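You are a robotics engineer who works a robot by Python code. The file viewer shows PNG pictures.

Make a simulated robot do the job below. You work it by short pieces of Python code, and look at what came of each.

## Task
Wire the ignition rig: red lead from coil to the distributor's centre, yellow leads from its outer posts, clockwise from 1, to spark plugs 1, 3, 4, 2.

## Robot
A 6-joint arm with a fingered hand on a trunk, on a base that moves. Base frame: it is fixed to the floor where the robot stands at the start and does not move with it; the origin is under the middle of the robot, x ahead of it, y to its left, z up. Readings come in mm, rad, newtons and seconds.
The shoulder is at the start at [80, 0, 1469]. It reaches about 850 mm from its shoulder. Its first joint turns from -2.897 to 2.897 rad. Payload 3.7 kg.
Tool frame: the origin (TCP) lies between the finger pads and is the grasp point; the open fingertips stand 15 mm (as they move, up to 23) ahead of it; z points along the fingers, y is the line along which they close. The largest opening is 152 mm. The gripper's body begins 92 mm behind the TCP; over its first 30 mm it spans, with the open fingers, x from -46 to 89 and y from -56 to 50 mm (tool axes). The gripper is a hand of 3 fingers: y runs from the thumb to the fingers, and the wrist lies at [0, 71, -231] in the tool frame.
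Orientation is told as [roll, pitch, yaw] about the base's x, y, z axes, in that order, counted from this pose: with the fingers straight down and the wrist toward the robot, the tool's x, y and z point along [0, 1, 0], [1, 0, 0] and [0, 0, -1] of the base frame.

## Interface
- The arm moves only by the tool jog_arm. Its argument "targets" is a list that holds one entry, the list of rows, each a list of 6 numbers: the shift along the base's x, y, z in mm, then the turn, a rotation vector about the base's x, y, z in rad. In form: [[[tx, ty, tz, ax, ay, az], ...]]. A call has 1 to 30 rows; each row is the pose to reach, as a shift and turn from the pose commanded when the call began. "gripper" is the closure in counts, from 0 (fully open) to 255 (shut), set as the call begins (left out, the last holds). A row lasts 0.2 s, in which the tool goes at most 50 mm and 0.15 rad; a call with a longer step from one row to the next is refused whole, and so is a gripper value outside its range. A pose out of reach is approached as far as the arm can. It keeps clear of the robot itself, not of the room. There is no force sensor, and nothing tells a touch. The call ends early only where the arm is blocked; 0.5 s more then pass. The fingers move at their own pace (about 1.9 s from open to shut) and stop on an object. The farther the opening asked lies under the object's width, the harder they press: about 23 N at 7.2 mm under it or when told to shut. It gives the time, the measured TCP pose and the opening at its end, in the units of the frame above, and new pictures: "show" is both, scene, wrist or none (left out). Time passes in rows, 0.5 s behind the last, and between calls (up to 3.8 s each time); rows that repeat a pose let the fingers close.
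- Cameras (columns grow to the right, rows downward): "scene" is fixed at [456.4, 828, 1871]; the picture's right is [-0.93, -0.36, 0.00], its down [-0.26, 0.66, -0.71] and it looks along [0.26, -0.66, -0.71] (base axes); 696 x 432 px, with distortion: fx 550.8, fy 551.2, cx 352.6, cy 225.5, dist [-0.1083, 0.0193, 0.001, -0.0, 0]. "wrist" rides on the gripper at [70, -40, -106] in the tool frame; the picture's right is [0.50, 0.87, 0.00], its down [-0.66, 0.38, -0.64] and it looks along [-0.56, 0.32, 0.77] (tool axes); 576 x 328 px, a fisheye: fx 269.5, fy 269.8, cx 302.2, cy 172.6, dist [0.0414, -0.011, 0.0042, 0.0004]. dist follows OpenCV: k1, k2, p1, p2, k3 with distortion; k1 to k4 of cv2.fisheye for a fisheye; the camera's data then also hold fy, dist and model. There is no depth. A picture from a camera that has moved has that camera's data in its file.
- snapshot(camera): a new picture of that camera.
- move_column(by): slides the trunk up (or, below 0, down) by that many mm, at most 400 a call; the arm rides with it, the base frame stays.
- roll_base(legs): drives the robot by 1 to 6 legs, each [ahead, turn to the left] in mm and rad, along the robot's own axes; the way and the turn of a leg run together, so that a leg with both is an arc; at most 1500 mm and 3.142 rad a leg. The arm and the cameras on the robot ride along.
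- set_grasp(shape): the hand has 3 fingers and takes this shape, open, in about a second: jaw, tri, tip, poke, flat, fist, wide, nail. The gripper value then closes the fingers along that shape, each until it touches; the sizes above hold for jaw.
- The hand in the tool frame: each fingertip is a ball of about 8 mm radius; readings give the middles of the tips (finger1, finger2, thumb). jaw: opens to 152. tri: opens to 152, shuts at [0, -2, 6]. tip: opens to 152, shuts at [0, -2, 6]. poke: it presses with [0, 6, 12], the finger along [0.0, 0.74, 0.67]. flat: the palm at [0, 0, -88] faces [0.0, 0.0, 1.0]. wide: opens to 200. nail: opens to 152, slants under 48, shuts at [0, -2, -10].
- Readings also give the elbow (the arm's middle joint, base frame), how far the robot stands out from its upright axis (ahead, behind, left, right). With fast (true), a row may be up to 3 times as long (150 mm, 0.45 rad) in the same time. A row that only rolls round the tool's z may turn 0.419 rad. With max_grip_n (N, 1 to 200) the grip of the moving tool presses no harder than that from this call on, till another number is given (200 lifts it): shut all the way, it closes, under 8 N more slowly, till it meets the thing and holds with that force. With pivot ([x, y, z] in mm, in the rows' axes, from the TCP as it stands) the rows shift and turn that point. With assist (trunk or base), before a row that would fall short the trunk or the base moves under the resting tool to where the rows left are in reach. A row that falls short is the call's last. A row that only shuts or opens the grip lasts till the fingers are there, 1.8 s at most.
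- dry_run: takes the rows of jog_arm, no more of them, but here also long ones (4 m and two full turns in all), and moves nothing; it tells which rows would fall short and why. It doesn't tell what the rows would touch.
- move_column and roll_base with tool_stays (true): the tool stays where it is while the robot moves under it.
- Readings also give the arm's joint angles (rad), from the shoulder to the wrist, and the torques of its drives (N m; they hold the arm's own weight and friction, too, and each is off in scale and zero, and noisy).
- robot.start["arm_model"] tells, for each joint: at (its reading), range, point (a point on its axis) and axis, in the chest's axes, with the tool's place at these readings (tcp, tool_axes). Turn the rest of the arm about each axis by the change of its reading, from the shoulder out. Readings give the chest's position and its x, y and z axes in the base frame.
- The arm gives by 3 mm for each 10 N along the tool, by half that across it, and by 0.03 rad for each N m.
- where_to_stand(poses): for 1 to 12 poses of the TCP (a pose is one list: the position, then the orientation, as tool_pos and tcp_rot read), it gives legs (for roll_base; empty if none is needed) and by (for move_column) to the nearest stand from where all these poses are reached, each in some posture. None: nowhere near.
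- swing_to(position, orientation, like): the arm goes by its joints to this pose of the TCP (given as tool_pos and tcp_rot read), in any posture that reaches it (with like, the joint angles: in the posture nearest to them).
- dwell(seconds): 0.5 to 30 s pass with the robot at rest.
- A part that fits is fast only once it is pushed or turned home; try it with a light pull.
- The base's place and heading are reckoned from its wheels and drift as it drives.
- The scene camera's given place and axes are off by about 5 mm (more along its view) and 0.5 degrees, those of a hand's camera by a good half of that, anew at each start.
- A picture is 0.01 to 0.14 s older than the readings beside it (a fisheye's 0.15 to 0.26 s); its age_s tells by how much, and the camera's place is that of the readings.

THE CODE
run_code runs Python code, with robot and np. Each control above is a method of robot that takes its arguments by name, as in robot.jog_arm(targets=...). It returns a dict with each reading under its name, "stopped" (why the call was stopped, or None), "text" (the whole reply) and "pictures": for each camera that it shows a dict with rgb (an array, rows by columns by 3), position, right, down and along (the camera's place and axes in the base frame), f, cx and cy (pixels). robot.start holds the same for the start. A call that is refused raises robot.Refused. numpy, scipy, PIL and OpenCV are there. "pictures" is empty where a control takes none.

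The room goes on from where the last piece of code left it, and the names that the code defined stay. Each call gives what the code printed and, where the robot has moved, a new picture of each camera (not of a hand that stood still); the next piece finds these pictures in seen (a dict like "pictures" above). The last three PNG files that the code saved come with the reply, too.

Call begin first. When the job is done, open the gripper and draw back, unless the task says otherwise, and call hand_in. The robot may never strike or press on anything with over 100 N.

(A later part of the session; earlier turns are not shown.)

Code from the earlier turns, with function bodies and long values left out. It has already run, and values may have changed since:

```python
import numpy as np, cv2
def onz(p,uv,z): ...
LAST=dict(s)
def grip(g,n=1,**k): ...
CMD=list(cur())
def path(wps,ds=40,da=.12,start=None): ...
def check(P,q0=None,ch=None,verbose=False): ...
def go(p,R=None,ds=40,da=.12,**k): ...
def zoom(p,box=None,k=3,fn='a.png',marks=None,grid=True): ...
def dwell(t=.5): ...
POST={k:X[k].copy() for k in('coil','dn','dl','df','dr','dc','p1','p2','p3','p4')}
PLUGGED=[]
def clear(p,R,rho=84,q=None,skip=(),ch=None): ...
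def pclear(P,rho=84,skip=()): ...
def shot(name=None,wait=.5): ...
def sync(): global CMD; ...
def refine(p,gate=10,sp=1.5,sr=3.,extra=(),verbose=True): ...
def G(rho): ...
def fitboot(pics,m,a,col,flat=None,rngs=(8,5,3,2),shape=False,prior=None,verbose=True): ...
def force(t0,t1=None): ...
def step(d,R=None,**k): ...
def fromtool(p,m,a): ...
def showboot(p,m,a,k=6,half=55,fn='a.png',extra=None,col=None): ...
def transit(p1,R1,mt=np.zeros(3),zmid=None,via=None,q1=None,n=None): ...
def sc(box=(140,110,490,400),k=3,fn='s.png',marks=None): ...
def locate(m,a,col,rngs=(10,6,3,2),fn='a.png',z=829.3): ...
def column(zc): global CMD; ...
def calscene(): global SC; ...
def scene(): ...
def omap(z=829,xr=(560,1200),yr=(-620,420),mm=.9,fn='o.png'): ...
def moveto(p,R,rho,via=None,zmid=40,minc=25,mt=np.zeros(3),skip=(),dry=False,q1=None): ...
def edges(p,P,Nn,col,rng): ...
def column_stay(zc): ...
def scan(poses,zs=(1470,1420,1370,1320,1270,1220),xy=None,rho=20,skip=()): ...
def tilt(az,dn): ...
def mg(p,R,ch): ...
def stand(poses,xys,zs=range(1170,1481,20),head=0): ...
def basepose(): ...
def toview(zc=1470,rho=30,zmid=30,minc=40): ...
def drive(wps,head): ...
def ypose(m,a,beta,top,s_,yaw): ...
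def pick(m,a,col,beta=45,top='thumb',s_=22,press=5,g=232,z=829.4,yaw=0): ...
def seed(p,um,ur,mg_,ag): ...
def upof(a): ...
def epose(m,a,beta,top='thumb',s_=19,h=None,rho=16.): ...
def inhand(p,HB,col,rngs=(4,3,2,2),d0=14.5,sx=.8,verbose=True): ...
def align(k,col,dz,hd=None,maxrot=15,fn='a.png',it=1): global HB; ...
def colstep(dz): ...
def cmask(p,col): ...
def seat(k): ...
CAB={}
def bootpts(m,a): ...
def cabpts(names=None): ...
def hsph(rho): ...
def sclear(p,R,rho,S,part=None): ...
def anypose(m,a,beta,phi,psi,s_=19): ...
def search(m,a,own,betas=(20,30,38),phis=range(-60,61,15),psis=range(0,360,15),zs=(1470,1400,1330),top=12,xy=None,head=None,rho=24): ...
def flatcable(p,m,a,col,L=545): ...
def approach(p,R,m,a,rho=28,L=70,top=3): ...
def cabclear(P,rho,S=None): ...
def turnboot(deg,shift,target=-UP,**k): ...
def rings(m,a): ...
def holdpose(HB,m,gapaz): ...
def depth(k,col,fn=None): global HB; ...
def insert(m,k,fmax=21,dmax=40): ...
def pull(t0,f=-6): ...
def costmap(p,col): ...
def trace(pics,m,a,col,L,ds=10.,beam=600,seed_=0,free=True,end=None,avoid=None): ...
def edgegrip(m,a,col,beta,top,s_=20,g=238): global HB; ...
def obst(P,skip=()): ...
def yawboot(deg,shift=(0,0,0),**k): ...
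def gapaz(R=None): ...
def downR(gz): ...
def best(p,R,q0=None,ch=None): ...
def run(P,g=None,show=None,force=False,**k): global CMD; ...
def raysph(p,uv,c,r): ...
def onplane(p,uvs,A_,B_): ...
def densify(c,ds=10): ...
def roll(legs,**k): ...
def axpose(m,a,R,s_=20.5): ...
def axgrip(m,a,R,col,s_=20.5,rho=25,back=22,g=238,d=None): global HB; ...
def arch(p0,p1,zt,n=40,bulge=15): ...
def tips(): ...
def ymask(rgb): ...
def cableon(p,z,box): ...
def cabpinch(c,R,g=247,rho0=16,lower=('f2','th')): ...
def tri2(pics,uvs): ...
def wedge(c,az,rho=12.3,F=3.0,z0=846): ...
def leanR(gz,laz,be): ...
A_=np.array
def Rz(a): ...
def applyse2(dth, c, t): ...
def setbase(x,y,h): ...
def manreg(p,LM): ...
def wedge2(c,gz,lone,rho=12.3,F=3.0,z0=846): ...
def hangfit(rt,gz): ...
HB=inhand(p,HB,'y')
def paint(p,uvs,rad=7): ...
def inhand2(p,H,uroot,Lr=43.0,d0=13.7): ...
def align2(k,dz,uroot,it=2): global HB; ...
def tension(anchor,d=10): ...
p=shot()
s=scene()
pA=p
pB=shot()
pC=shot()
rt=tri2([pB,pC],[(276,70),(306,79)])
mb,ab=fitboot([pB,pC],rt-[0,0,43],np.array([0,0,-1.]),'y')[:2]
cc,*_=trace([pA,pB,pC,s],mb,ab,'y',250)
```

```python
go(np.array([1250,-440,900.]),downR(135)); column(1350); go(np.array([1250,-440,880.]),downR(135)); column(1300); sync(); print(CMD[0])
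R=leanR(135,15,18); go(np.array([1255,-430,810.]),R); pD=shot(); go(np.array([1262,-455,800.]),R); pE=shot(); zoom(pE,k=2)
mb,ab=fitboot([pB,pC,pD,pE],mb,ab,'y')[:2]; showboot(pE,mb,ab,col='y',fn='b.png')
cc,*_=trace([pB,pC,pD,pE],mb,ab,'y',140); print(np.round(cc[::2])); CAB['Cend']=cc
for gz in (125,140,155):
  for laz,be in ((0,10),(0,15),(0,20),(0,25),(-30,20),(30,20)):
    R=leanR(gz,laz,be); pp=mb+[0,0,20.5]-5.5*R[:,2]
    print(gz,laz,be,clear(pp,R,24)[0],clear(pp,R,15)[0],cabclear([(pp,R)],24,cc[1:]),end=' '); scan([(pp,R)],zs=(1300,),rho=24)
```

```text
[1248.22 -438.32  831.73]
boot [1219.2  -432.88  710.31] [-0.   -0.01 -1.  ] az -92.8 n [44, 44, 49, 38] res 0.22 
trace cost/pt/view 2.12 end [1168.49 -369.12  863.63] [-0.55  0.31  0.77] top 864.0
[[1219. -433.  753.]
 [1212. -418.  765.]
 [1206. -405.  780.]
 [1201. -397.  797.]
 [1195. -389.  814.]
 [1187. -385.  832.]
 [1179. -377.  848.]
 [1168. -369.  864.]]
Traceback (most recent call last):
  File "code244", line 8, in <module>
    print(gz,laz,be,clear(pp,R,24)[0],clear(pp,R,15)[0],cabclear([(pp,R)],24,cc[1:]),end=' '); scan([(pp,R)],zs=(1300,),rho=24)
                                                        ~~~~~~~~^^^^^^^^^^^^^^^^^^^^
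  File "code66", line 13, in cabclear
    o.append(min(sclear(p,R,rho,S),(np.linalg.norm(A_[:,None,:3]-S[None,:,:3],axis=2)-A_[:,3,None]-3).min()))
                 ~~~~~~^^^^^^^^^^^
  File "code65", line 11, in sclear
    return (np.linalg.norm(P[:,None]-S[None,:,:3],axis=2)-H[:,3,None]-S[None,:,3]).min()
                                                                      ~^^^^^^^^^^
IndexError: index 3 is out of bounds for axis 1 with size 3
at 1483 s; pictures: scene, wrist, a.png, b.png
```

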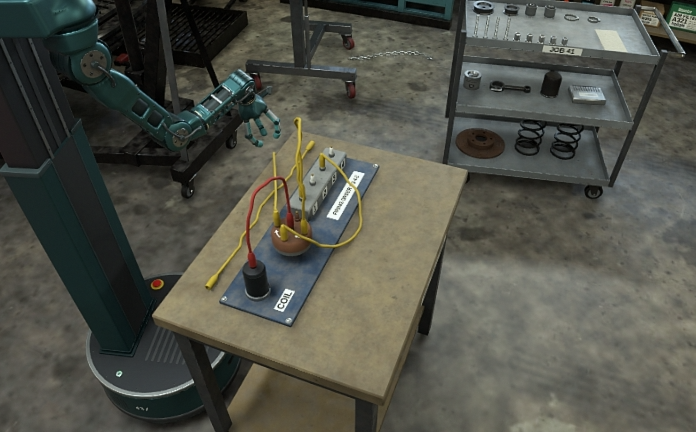

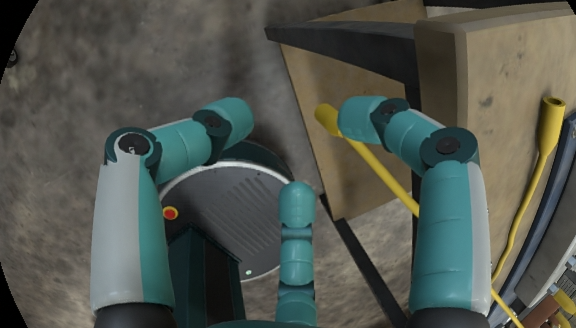

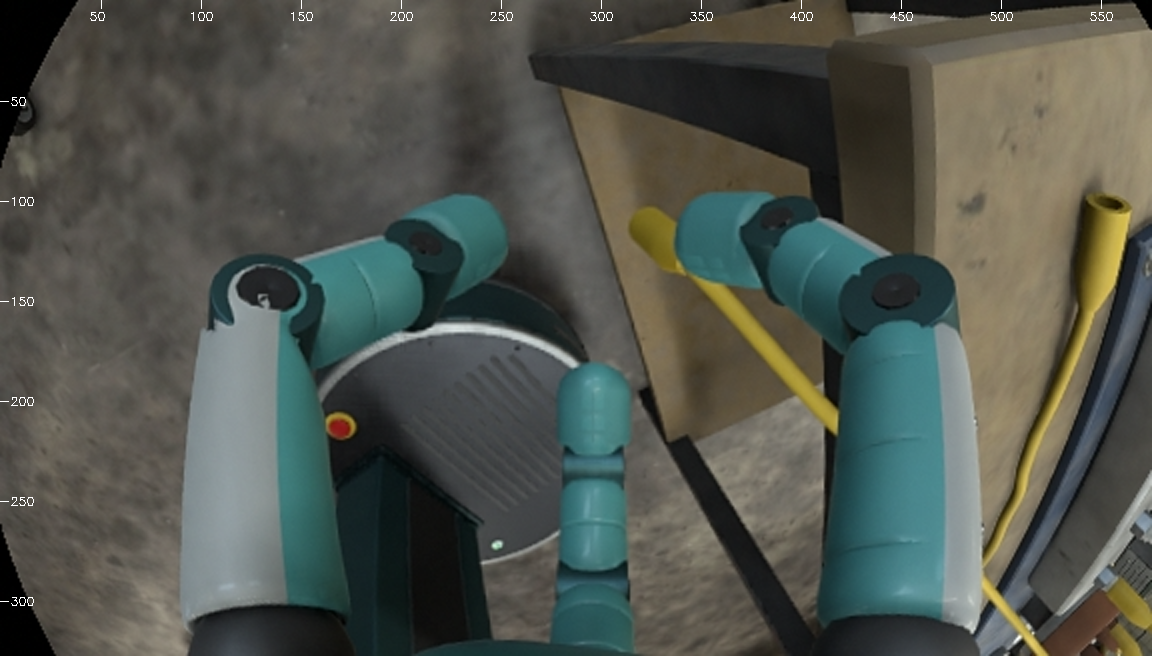

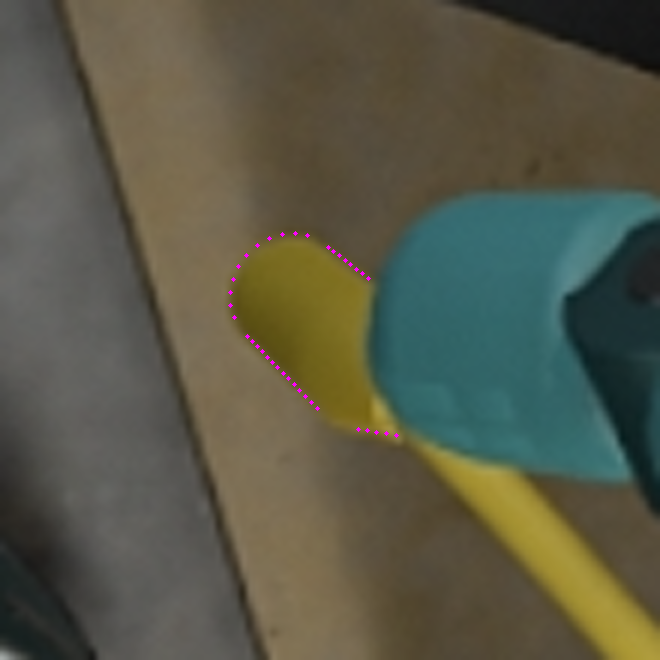

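```python
CAB['Cend']=densify(np.array([(1213,-421,763),(1200,-392,790),(1177,-345,825)],float))
CAB['C']=densify(np.array([(979,-6,952),(1080,-175,880),(1177,-345,825)],float))
S_=cabpts(['Cend'])
for gz in (130,140,155):
  for laz,be in ((0,10),(0,15),(0,20),(0,25),(-30,20),(30,20)):
    R=leanR(gz,laz,be); pp=mb+[0,0,20.5]-5.5*R[:,2]
    print(gz,laz,be,clear(pp,R,24),clear(pp,R,15)[0],cabclear([(pp,R)],24,S_),end=' '); scan([(pp,R)],zs=(1300,),rho=24)
```

```text
130 0 10 (np.float64(-14.3), 'table') -12.2 [21.] 1300 ['0.79/1.1/-14']
130 0 15 (np.float64(-9.2), 'table') -7.2 [19.] 1300 ['0.80/1.1/-9']
130 0 20 (np.float64(-3.8), 'table') -1.9 [17.] 1300 ['0.77/1.2/-4']
130 0 25 (np.float64(1.9), 'table') 3.6 [15.] 1300 ['0.75/1.2/2']
130 -30 20 (np.float64(-7.1), 'table') -5.1 [20.] 1300 ['0.80/0.9/-7']
130 30 20 (np.float64(-6.6), 'table') -4.6 [16.] 1300 ['0.66/1.3/-7']
140 0 10 (np.float64(-11.8), 'table') -9.8 [21.] 1300 ['0.70/1.0/-12']
140 0 15 (np.float64(-6.8), 'table') -4.8 [22.] 1300 ['0.73/1.1/-7']
140 0 20 (np.float64(-1.4), 'table') 0.4 [20.] 1300 ['0.76/1.1/-1']
140 0 25 (np.float64(4.2), 'table') 5.8 [18.] 1300 ['0.78/1.1/4']
140 -30 20 (np.float64(-4.9), 'table') -3.0 [18.] 1300 ['0.73/0.8/-5']
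140 30 20 (np.float64(-3.9), 'table') -2.0 [18.] 1300 ['0.70/1.2/-4']
155 0 10 (np.float64(-5.1), 'table') -3.3 [12.] 1300 ['0.58/0.8/-5']
155 0 15 (np.float64(-0.2), 'table') 1.5 [16.] 1300 ['0.60/0.9/-0']
155 0 20 (np.float64(5.0), 'table') 6.5 [18.] 1300 ['0.63/1.0/5']
155 0 25 (np.float64(10.4), 'table') 11.7 [19.] 1300 ['0.66/1.0/10']
155 -30 20 (np.float64(1.3), 'table') 2.9 [11.] 1300 ['0.51/0.5/1']
155 30 20 (np.float64(3.0), 'table') 4.5 [22.] 1300 ['0.66/1.2/3']
at 1483 s; pictures: none, as the robot has not moved
```

```python
for gz,laz,be in ((160,0,18),(165,0,15),(165,10,16),(170,0,13),(170,10,15),(175,10,12)):
    R=leanR(gz,laz,be); pp=axpose(mb,np.array([0,0,-1.]),R,21.5); pp=pp[0] if isinstance(pp,tuple) else pp
    P=path([(pp,R)],ds=10,start=(pp-70*R[:,2],R))
    print(gz,laz,be,np.round(pp),[clear(a_,b_,24)[0] for a_,b_ in P[::2]],clear(pp,R,24)[0],cabclear(P,24,S_).min(),end=' '); scan([(pp-70*R[:,2],R),(pp,R),(pp+[10,0,150],R)],zs=(1300,),rho=24)
```

```text
160 0 18 [1221. -433.  738.] [np.float64(28.5), np.float64(20.8), np.float64(14.0), np.float64(8.6)] 5.9 5.0 1300 ['0.32/1.3/32', '0.57/0.9/6', '0.07/1.5/68']
165 0 15 [1221. -433.  738.] [np.float64(26.1), np.float64(18.8), np.float64(12.9), np.float64(8.3)] 6.1 2.0 1300 ['0.26/1.2/30', '0.52/0.8/6', '0.02/1.4/67']
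165 10 16 [1221. -433.  738.] [np.float64(27.2), np.float64(19.1), np.float64(12.5), np.float64(7.1)] 7.1 4.0 1300 ['0.27/1.3/31', '0.52/0.9/7', '0.04/1.5/68']
170 0 13 [1221. -433.  738.] [np.float64(24.9), np.float64(17.1), np.float64(12.1), np.float64(7.6)] 7.6 -1.0 1300 ['0.21/1.1/29', '0.49/0.7/8', '   --   ']
170 10 15 [1221. -433.  738.] [np.float64(28.6), np.float64(22.0), np.float64(16.3), np.float64(11.8)] 9.6 1.0 1300 ['0.22/1.2/32', '0.48/0.9/10', '   --   ']
175 10 12 [1220. -433.  738.] [np.float64(26.8), np.float64(20.7), np.float64(15.9), np.float64(12.3)] 10.5 -3.0 1300 ['0.17/1.1/30', '0.45/0.7/10', '   --   ']
at 1483 s; pictures: none, as the robot has not moved
```

```python
R=leanR(167,10,15); pp=axpose(mb,np.array([0,0,-1.]),R,21.5); pp=pp[0] if isinstance(pp,tuple) else pp
grip(G(26))
P=path([(pp-70*R[:,2]+[8,0,0],R),(pp-45*R[:,2]+[3,0,0],R)],ds=10); print(pclear(P,26),cabclear(P,26,S_)); run(P); sync(); p=shot(); zoom(p,k=2)
mb,ab=fitboot([p,pD],mb,ab,'y')[:2]
print([np.round(onz(p,uv,821.)[:2]).tolist() for uv in [(455,40),(445,90)]])
```

```text
(np.float64(0.25), np.float64(0.1), (np.float64(23.1), 'table')) [45. 41. 36. 32. 28. 21. 14.  8.]
boot [1219.05 -432.16  708.01] [ 0.01 -0.01 -1.  ] az -54.4 n [49, 49] res 0.25 
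[[1218.0, -507.0], [1212.0, -491.0]]
at 1487 s; pictures: scene, wrist, a.png
```

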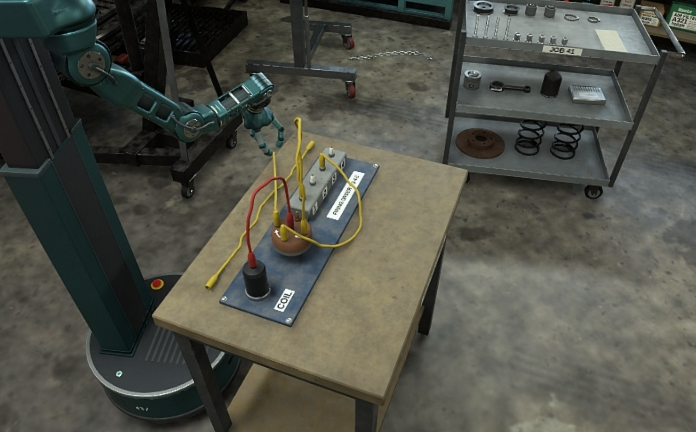

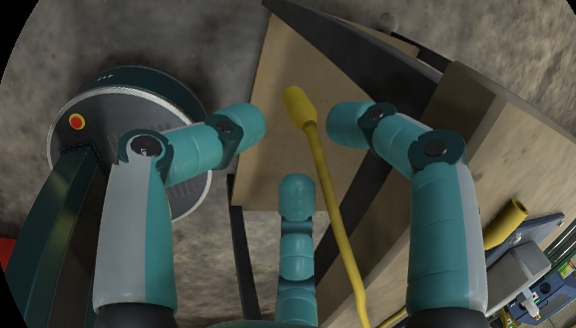

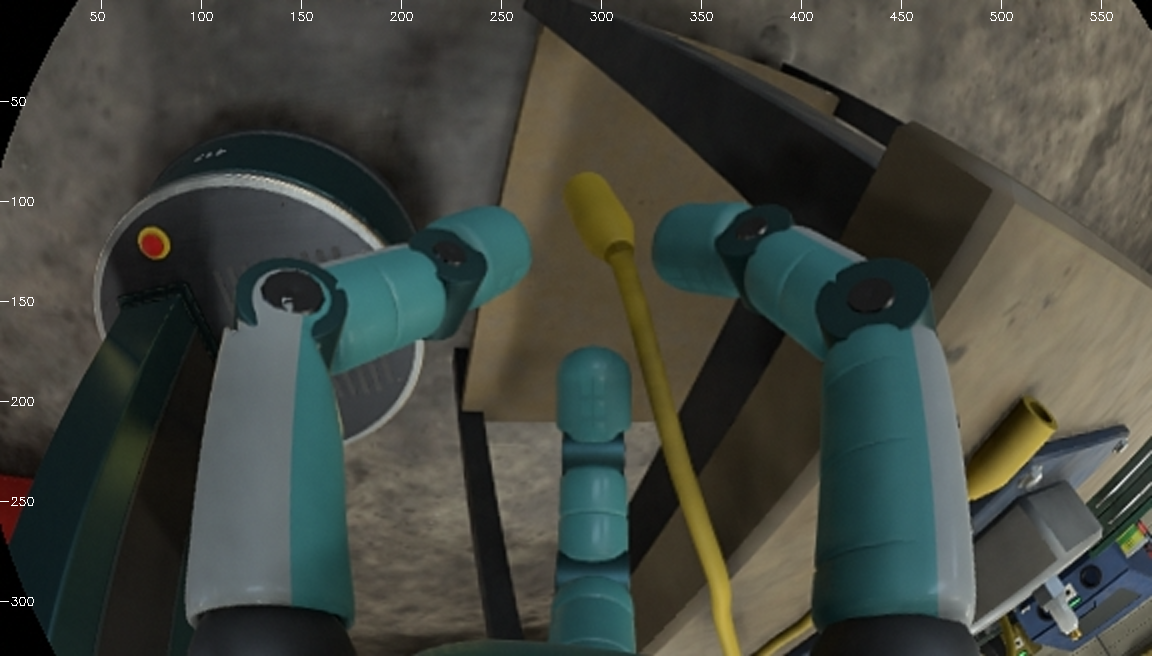

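```python
p=axgrip(mb,np.array([0,0,-1.]),R,'y',s_=21.5,rho=24)
```

```text
(np.float64(0.37), np.float64(0.05), (np.float64(7.2), 'table')) (np.float64(7.3), 'table')
boot [1219.26 -432.22  709.11] [ 0. -0. -1.] az -50.1 n [49] res 0.08 
F [-0.1   0.05  0.24] [-0.1   0.02  0.75]
boot [1219.62 -432.16  710.32] [ 0.01 -0.01 -1.  ] az -38.3 n [45] res 0.07 
resid [ 2.01 -0.94 -0.96]
21.2 [[12.6, 7.0, 3.4], [-11.8, 7.1, 2.5], [-0.6, -14.1, 3.7]] [-0.01 -0.01  0.52]
inhand m [-0.5  -4.15 25.18] a [-0.   -0.15  0.99] beta 8.6 s [23.25 24.07 19.75] d [15.17 13.75 13.05] n 21 world [1218.49 -434.26  711.44] [-0.11 -0.08 -0.99]
at 1495 s; pictures: scene, wrist, a.png
```

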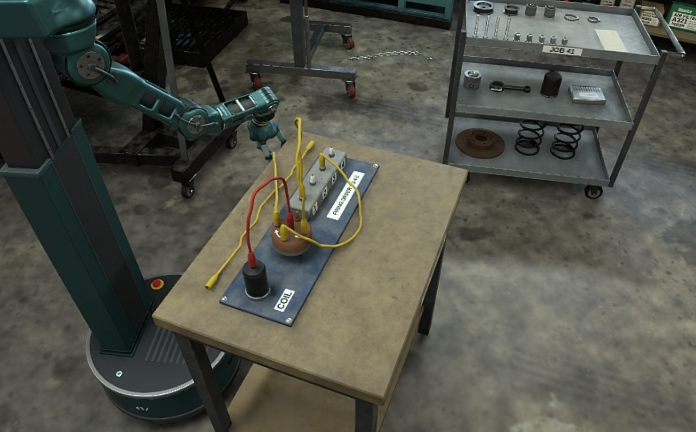

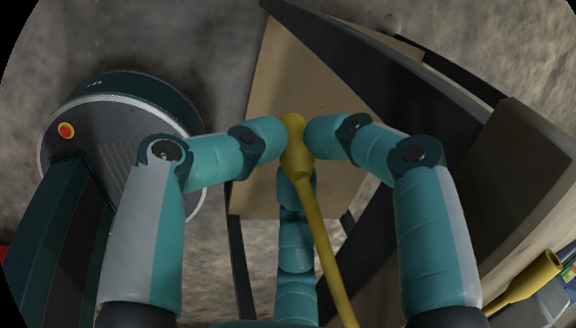

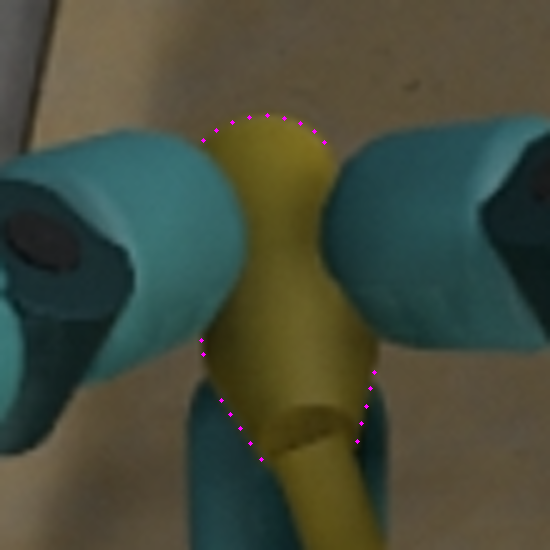

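```python
step(-R[:,2]*70,ds=10); step([0,0,30],ds=10); column(1375); print(CMD[0]); sync()
p=shot(); HB=inhand(p,HB,'y')
for g_ in (50,60,70):
    scan([holdpose(HB,POST['p4']+[0,0,25],g_),holdpose(HB,POST['p4']+[0,0,-34],g_)],zs=(1400,1375,1340),skip=('p4',),rho=14)
W=[holdpose(HB,np.array(q_,float),g_) for q_,g_ in (((1170,-410,905),120),((1100,-385,930),80))]
P=path(W,ds=15); print(pclear(P,14)); run(P); p=shot(); sc((180,80,400,260),k=4); zoom(p,k=2)
```

```text
[1239.16 -430.11  907.91]
inhand m [-0.96 -4.18 25.36] a [-0.02 -0.15  0.99] beta 9.0 s [23.7  24.09 19.7 ] d [15.14 13.67 12.41] n 21 world [1237.23 -431.08  882.14] [-0.1  -0.06 -0.99]
1400 ['0.05/0.9/42', '0.07/0.6/10']
1375 ['0.04/1.0/42', '0.06/0.7/10']
1340 ['0.03/1.1/42', '0.05/0.9/10']
1400 ['0.24/0.9/44', '0.30/0.5/10']
1375 ['0.23/1.0/44', '0.27/0.7/10']
1340 ['0.21/1.1/44', '0.24/0.9/10']
1400 ['0.44/0.9/46', '0.48/0.5/10']
1375 ['0.41/0.9/46', '0.48/0.7/10']
1340 ['0.38/1.0/46', '0.44/0.9/10']
(np.float64(0.19), np.float64(0.1), (np.float64(87.2), 'table'))
at 1504 s; pictures: scene, wrist, s.png, a.png
```

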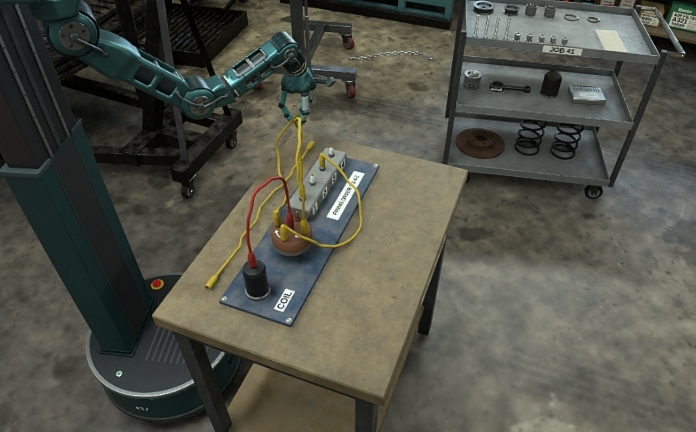

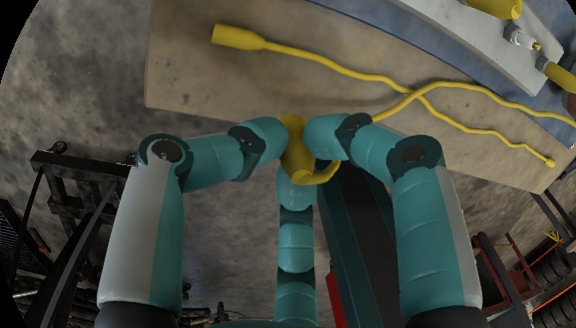

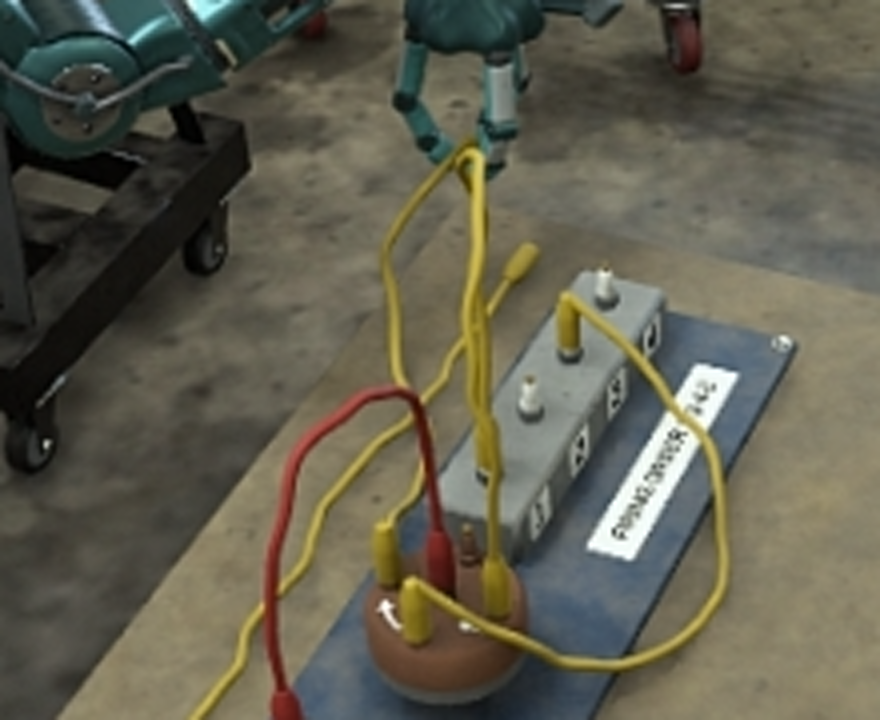

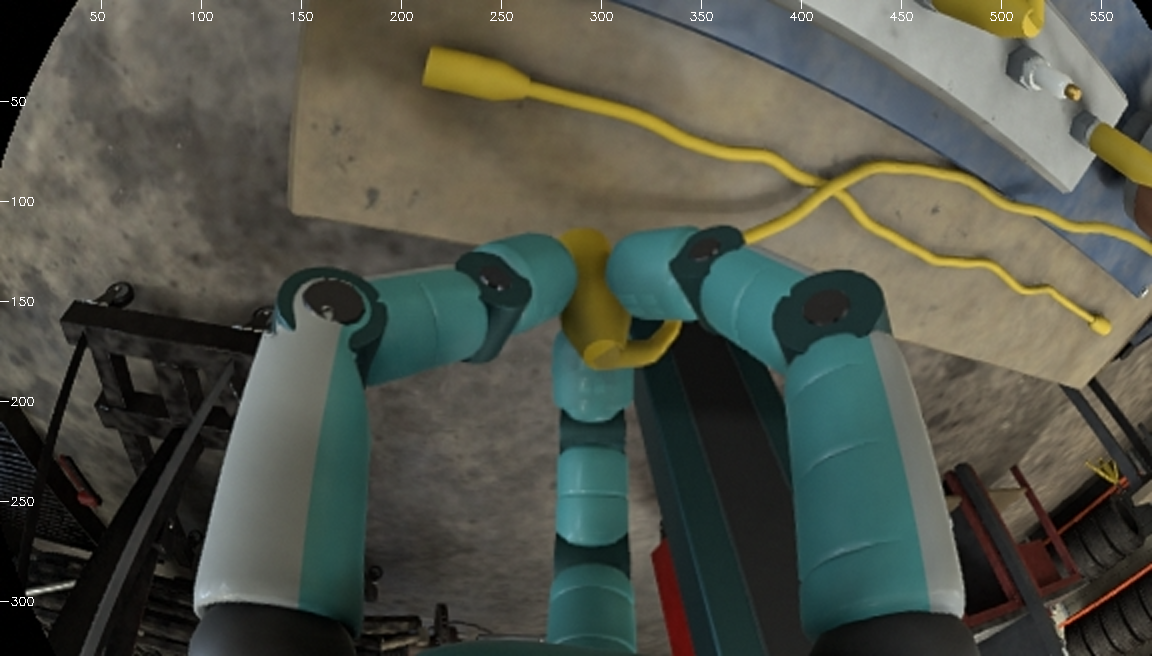

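```python
import inspect
print(HB, CMD)
print(basepose())
```

```text
(array([-0.96, -4.18, 25.36]), array([-0.02, -0.15,  0.99])) [array([1099.63, -384.71,  955.72]), array([[-0.99,  0.17,  0.01],
       [ 0.17,  0.97,  0.16],
       [ 0.02,  0.15, -0.99]])]
(np.float64(1492.1921218810326), np.float64(44.57109832783762), np.float64(-2.8705668559829016))
at 1504 s; pictures: none, as the robot has not moved
```

```python
p=shot()
from PIL import Image
Image.fromarray(p['rgb']).resize((1152,656),Image.LANCZOS).save('w.png')
s=robot.snapshot(camera='scene')['pictures']['scene']
Image.fromarray(s['rgb']).resize((1392,864),Image.LANCZOS).save('s.png')
print(LAST['joint angles'])
```

```text
[-0.616, 0.637, 0.0, 1.346, 0.239, -1.497, 2.669]
at 1506 s; pictures: scene, wrist, w.png, s.png
```

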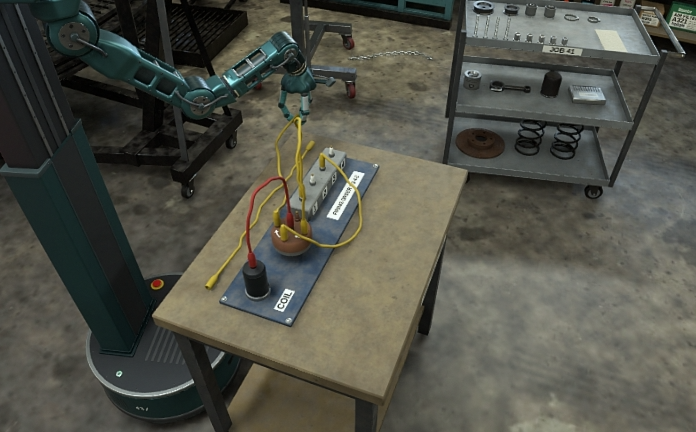

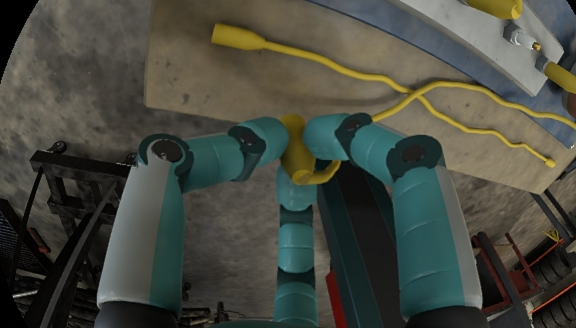

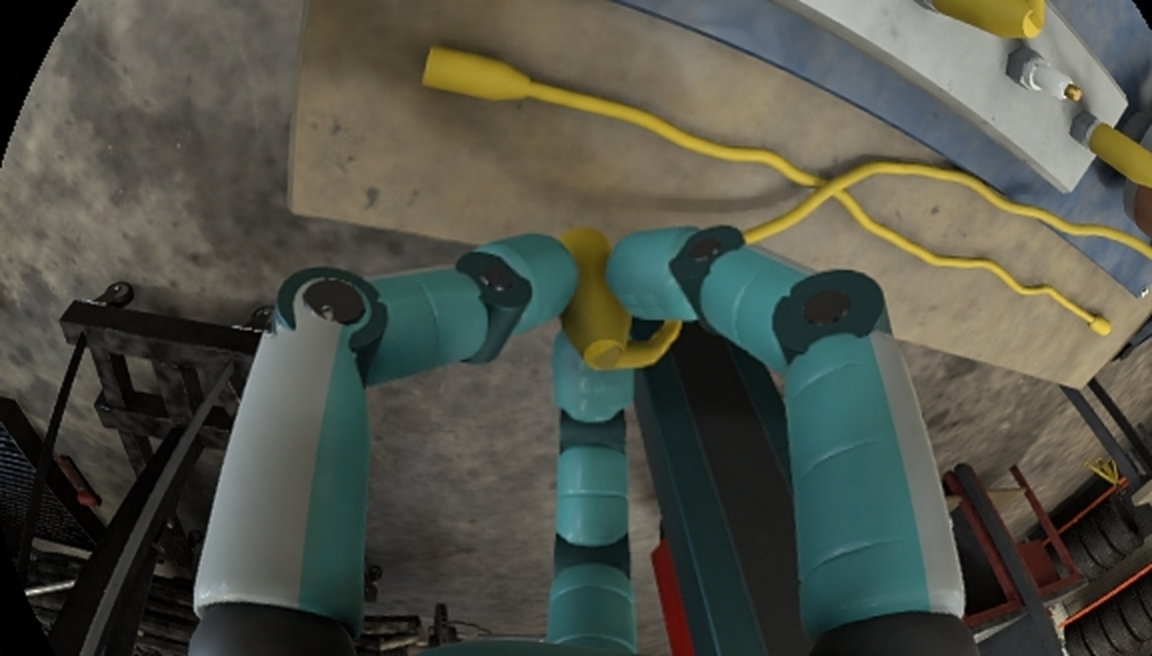

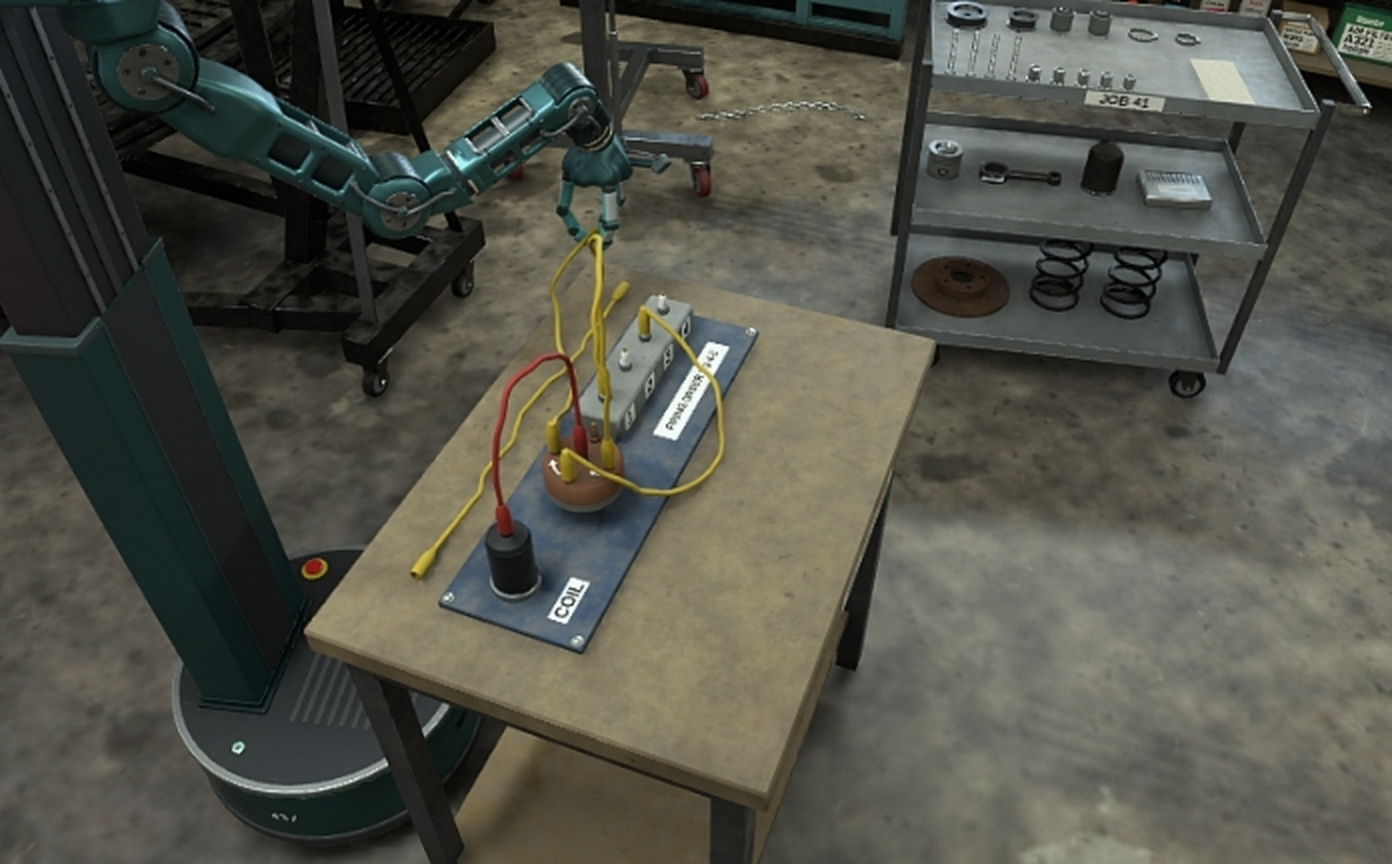

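```python
sync()
w1=holdpose(HB,[1040,-365,935],70); w2=holdpose(HB,POST['p4']+[0,0,26],62)
P=path([w1,w2],15,.06)
print(check(P)[:2],pclear(P,14))
run(P); dwell(1); sync()
p=refine(shot(wait=.7))
zoom(p,box=(260,95,340,195),k=7)
print(LAST['joint angles'])
```

```text
(np.float64(0.2640530689732188), np.float64(0.06139783519333464)) (np.float64(0.26), np.float64(0.06), (np.float64(35.2), 'p4'))
refine n 13 d [ 0.18  1.2  -0.38  0.47 -0.34 -0.07] res 0.37 tcp shift [ 0.22  1.25 -0.34]
[-0.424, 0.845, 0.0, 0.955, 0.19, -1.29, 2.735]
at 1512 s; pictures: scene, wrist, a.png
```

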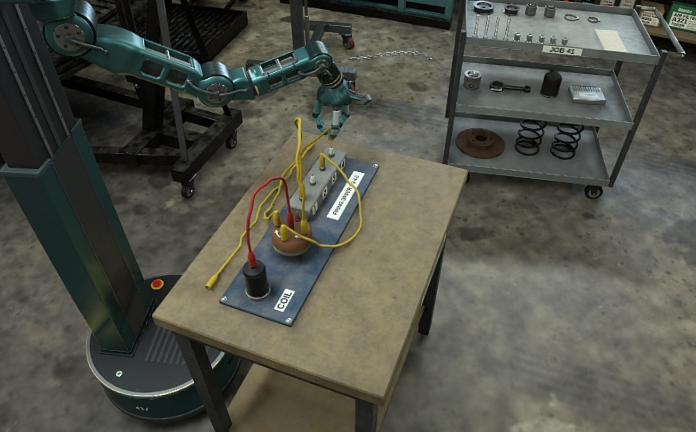

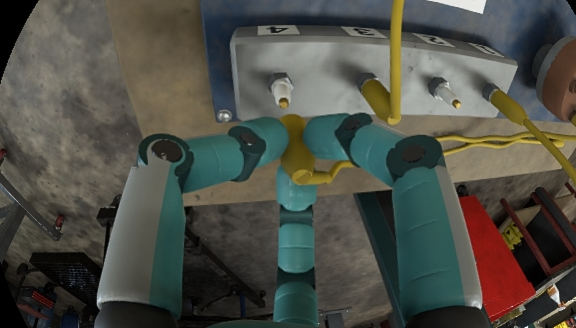

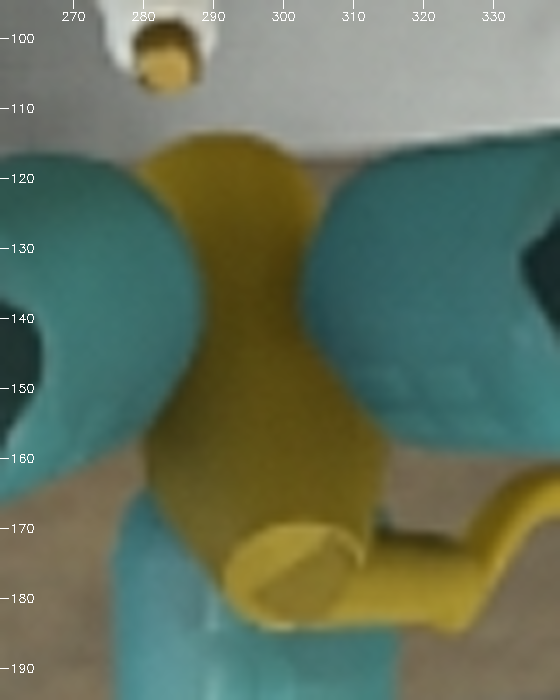

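```python
r=align('p4','y',10,it=2); m=r[1]
H2=inhand2(r[0],HB,np.array([301.5,177.0]))
zoom(r[0],box=(260,95,340,195),k=7,fn='b.png')
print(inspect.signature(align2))
```

```text
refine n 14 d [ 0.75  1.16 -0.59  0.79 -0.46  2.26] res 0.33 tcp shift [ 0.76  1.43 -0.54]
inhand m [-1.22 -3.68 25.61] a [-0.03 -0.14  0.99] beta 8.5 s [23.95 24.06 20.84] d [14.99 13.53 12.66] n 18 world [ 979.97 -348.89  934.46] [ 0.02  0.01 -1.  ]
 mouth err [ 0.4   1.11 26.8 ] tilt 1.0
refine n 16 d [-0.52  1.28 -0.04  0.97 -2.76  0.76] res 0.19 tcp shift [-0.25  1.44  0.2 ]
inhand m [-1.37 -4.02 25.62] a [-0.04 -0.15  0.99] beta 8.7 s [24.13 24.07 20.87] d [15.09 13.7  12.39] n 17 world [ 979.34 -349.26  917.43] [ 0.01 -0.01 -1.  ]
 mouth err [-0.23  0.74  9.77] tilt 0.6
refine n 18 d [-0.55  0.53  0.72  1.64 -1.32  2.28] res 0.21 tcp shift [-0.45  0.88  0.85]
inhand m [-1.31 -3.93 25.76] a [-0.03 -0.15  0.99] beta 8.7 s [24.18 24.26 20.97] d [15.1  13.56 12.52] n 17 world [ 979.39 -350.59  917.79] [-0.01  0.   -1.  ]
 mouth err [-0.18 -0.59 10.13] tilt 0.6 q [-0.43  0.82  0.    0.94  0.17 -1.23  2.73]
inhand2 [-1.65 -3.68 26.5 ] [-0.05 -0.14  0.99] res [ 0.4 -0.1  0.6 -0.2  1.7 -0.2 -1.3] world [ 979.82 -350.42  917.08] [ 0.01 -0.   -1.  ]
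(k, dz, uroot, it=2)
at 1515 s; pictures: scene, wrist, a.png, b.png
```

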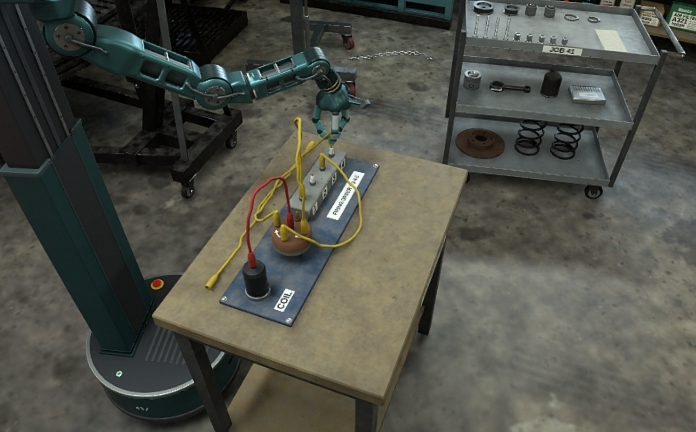

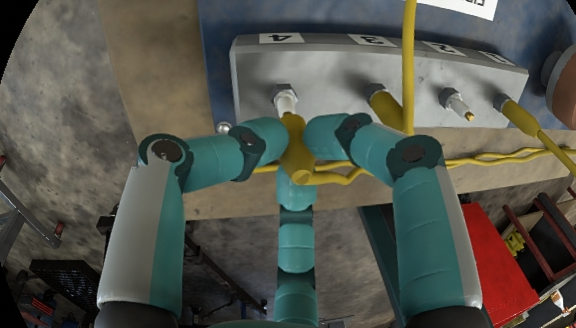

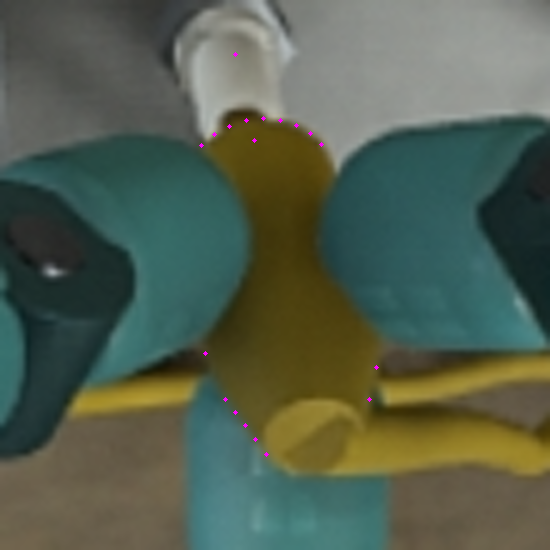

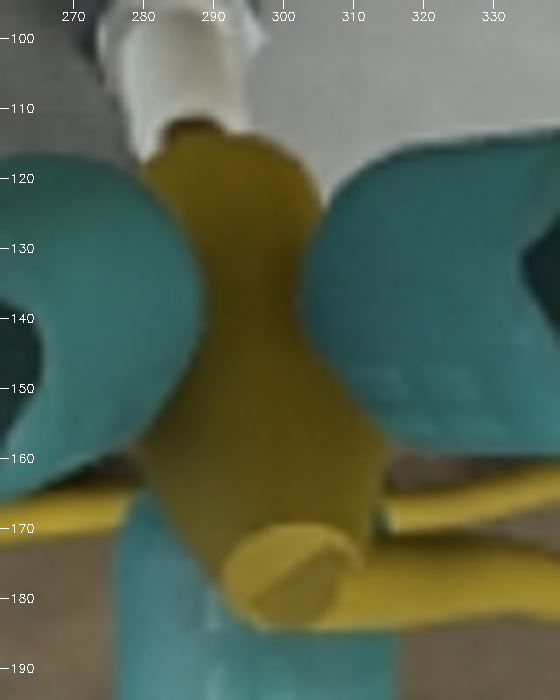

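```python
t0=insert(m,'p4',fmax=24,dmax=42)
m=depth('p4','y',fn='a.png')
```

```text
1/2.4:0(0,0) -2/-0.9:-0(-0,-0) -5/-4.0:1(0,0) -8/-6.9:2(-1,-0) -10/-7.3:4(-1,-0) -12/-7.6:5(-1,0) -14/-10.8:4(-1,0) -16/-13.2:6(1,-0) -18/-12.6:7(-0,0) -20/-14.1:9(-0,-0) -22/-14.2:11(0,1) -24/-14.7:14(1,2) -26/-16.4:16(0,2) -28/-20.0:13(0,2) -30/-19.9:16(1,3) -32/-20.1:19(1,3) -34/-20.5:22(2,3) -36/-20.7:24(2,4) -38/-21.8:25(4,3)
inhand m [-1.88 -2.25 23.13] a [-0.05 -0.12  0.99] beta 7.6 s [22.18 21.1  20.3 ] d [13.93 12.88 12.89] n 18 world [ 979.81 -350.07  886.88] [ 0.01  0.01 -1.  ]
 DEPTH [  0.24  -0.07 -20.78] tilt 0.5
at 1526 s; pictures: scene, wrist, a.png
```

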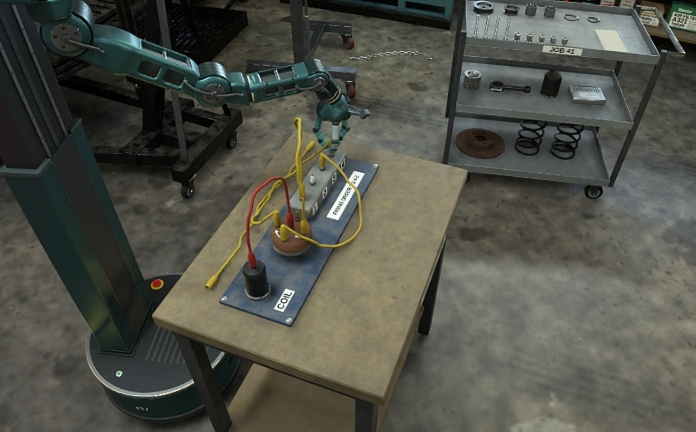

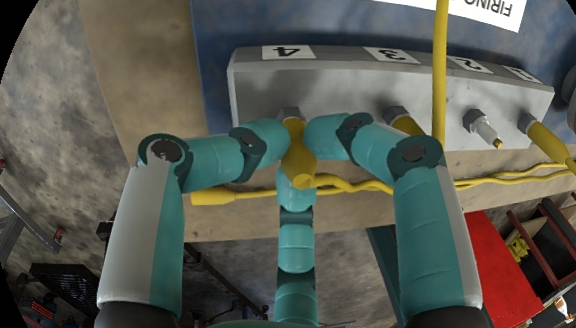

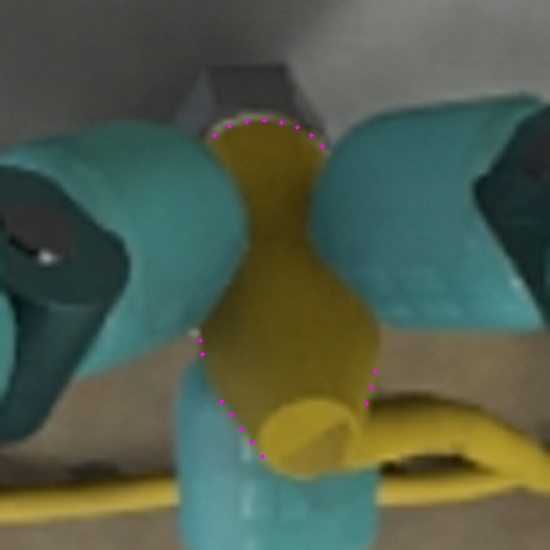

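```python
pull(t0,-7); m=depth('p4','y')
```

```text
pull 20 15 9 2 -0 -2 -5 -10
inhand m [-2.03 -3.65 26.52] a [-0.04 -0.16  0.99] beta 9.3 s [25.06 23.34 21.59] d [14.14 13.46 13.21] n 18 world [ 979.9  -352.05  887.91] [-0.01 -0.01 -1.  ]
 DEPTH [  0.33  -2.05 -19.75] tilt 0.9
at 1530 s; pictures: scene, wrist
```

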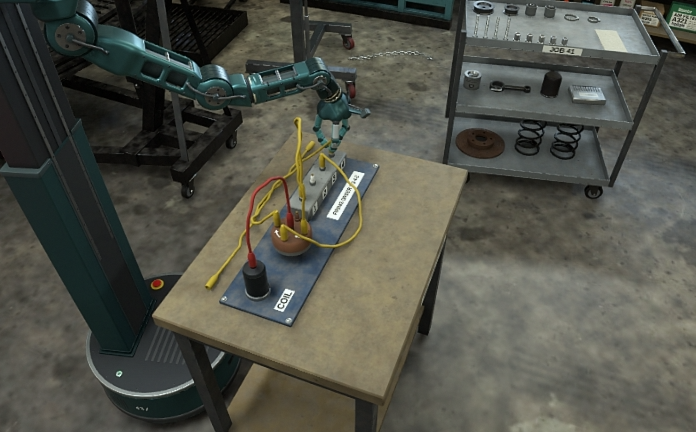

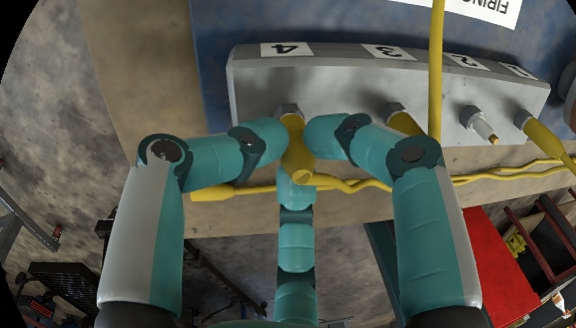

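```python
for i in range(6):
    step([0,0,-3]); f=force(t0); print(np.round(f[2],1),end=' ')
    if f[2]>7: break
m=depth('p4','y')
step([0,0,4]); print(force(t0))
grip(G(28)); PLUGGED.append('p4')
step([0,0,48],ds=10); print(force(t0)); sync()
p=refine(shot(wait=.7))
mm_,aa_=fitboot([p],seat('p4'),np.array([0,0,-1.]),'y'); print(mm_-POST['p4'])
sc((180,90,400,320),5)
```

```text
-7.3 -3.1 2.6 6.5 11.2 inhand m [-2.18 -2.75 24.68] a [-0.05 -0.13  0.99] beta 8.1 s [23.1  21.04 20.01] d [14.04 13.51 13.29] n 18 world [ 979.6  -350.64  887.09] [ 0.  0. -1.]
 DEPTH [  0.03  -0.64 -20.57] tilt 0.2
[ 1.97 -0.12  6.97]
[-0.07  0.36 -0.35]
refine n 16 d [-0.51  0.87  0.54  1.08 -0.96  1.49] res 0.25 tcp shift [-0.44  1.1   0.63]
boot [ 980.23 -351.2   887.24] [ 0.01 -0.   -1.  ] az -15.3 n [49] res 0.06 
[  0.66  -1.2  -20.43]
at 1537 s; pictures: scene, wrist, s.png
```

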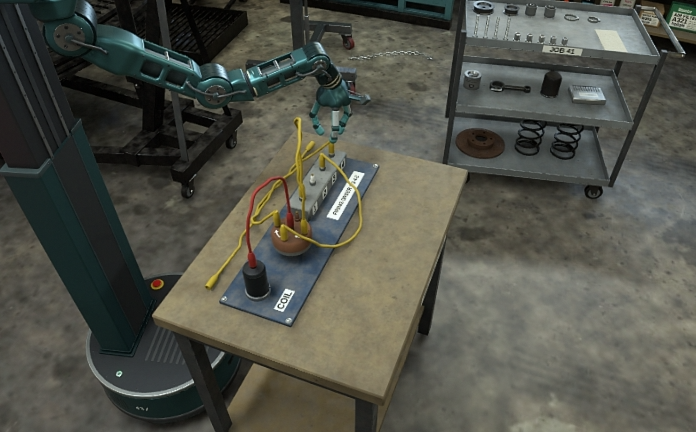

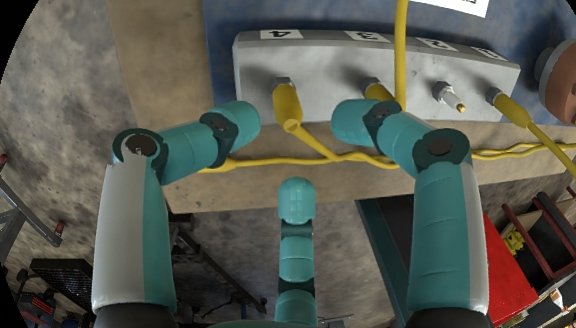

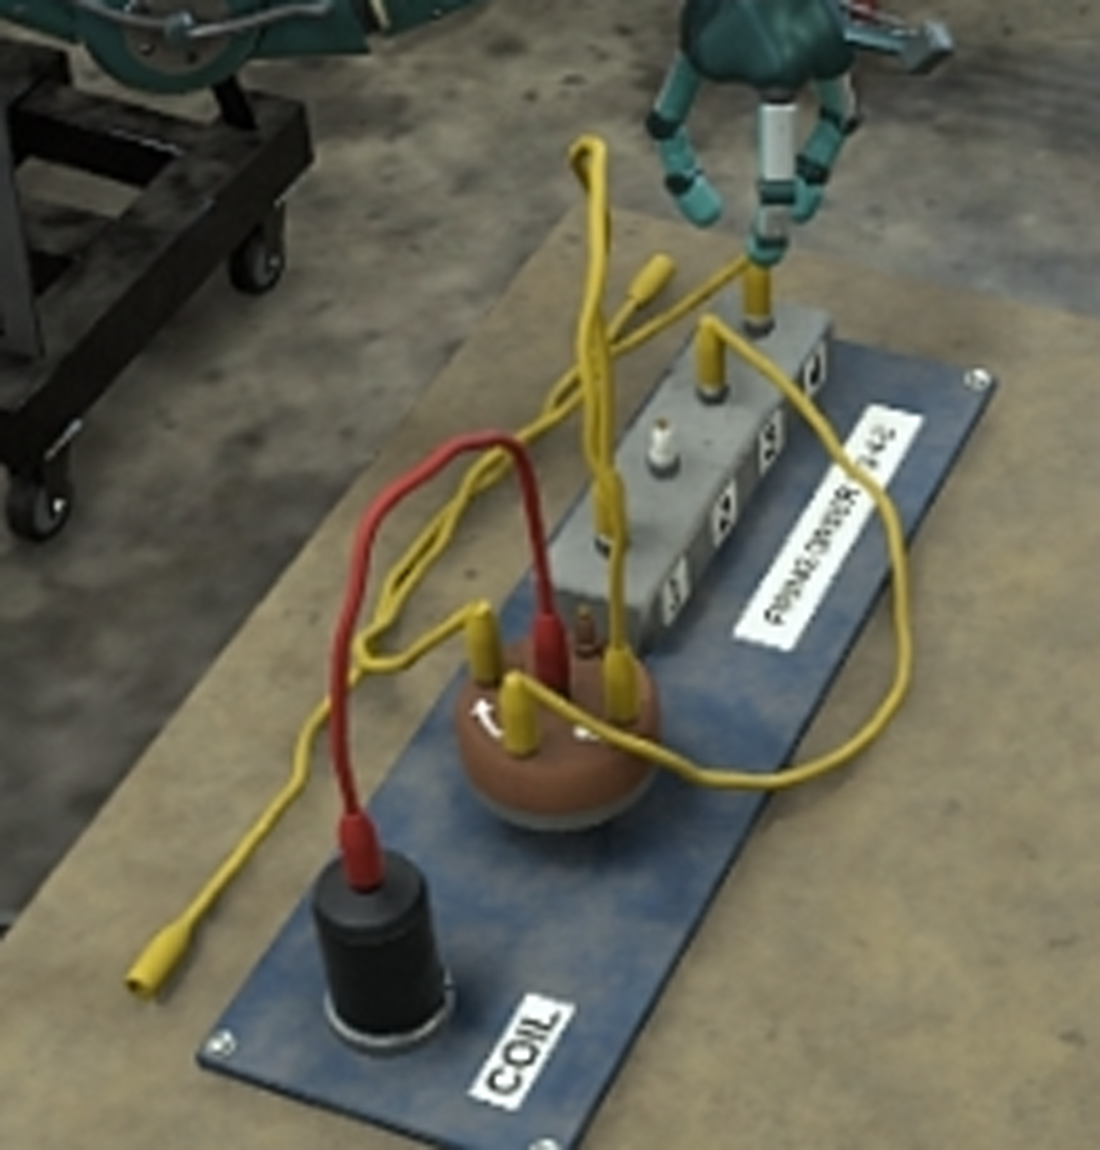

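```python
print({k:np.round(np.array(v)).tolist() if np.array(v).size<60 else np.array(v).shape for k,v in CAB.items()})
P=path([([1000,-350,1010],downR(70)),([1130,-250,1010],downR(75))],25,.08)
print(check(P)[:2],pclear(P,28))
run(P); sync(); pS1=refine(shot(wait=.7))
Image.fromarray(pS1['rgb']).resize((1152,656),Image.LANCZOS).save('w.png')
```

```text
{'red': (39, 3), 'A': (109, 3), 'B': (53, 3), 'C': (42, 3), 'Cend': [[1213.0, -421.0, 763.0], [1210.0, -414.0, 769.0], [1207.0, -407.0, 776.0], [1204.0, -400.0, 782.0], [1201.0, -393.0, 789.0], [1197.0, -386.0, 795.0], [1193.0, -378.0, 800.0], [1190.0, -371.0, 806.0], [1186.0, -363.0, 811.0], [1182.0, -356.0, 817.0], [1179.0, -348.0, 822.0]]}
(np.float64(0.17389664114851744), np.float64(0.14932041599163381)) (np.float64(0.17), np.float64(0.15), (np.float64(32.1), 'p4'))
refine n 31 d [ 0.15  1.18  0.57  0.68 -0.2   1.95] res 0.25 tcp shift [0.13 1.4  0.59]
at 1541 s; pictures: scene, wrist, w.png
```

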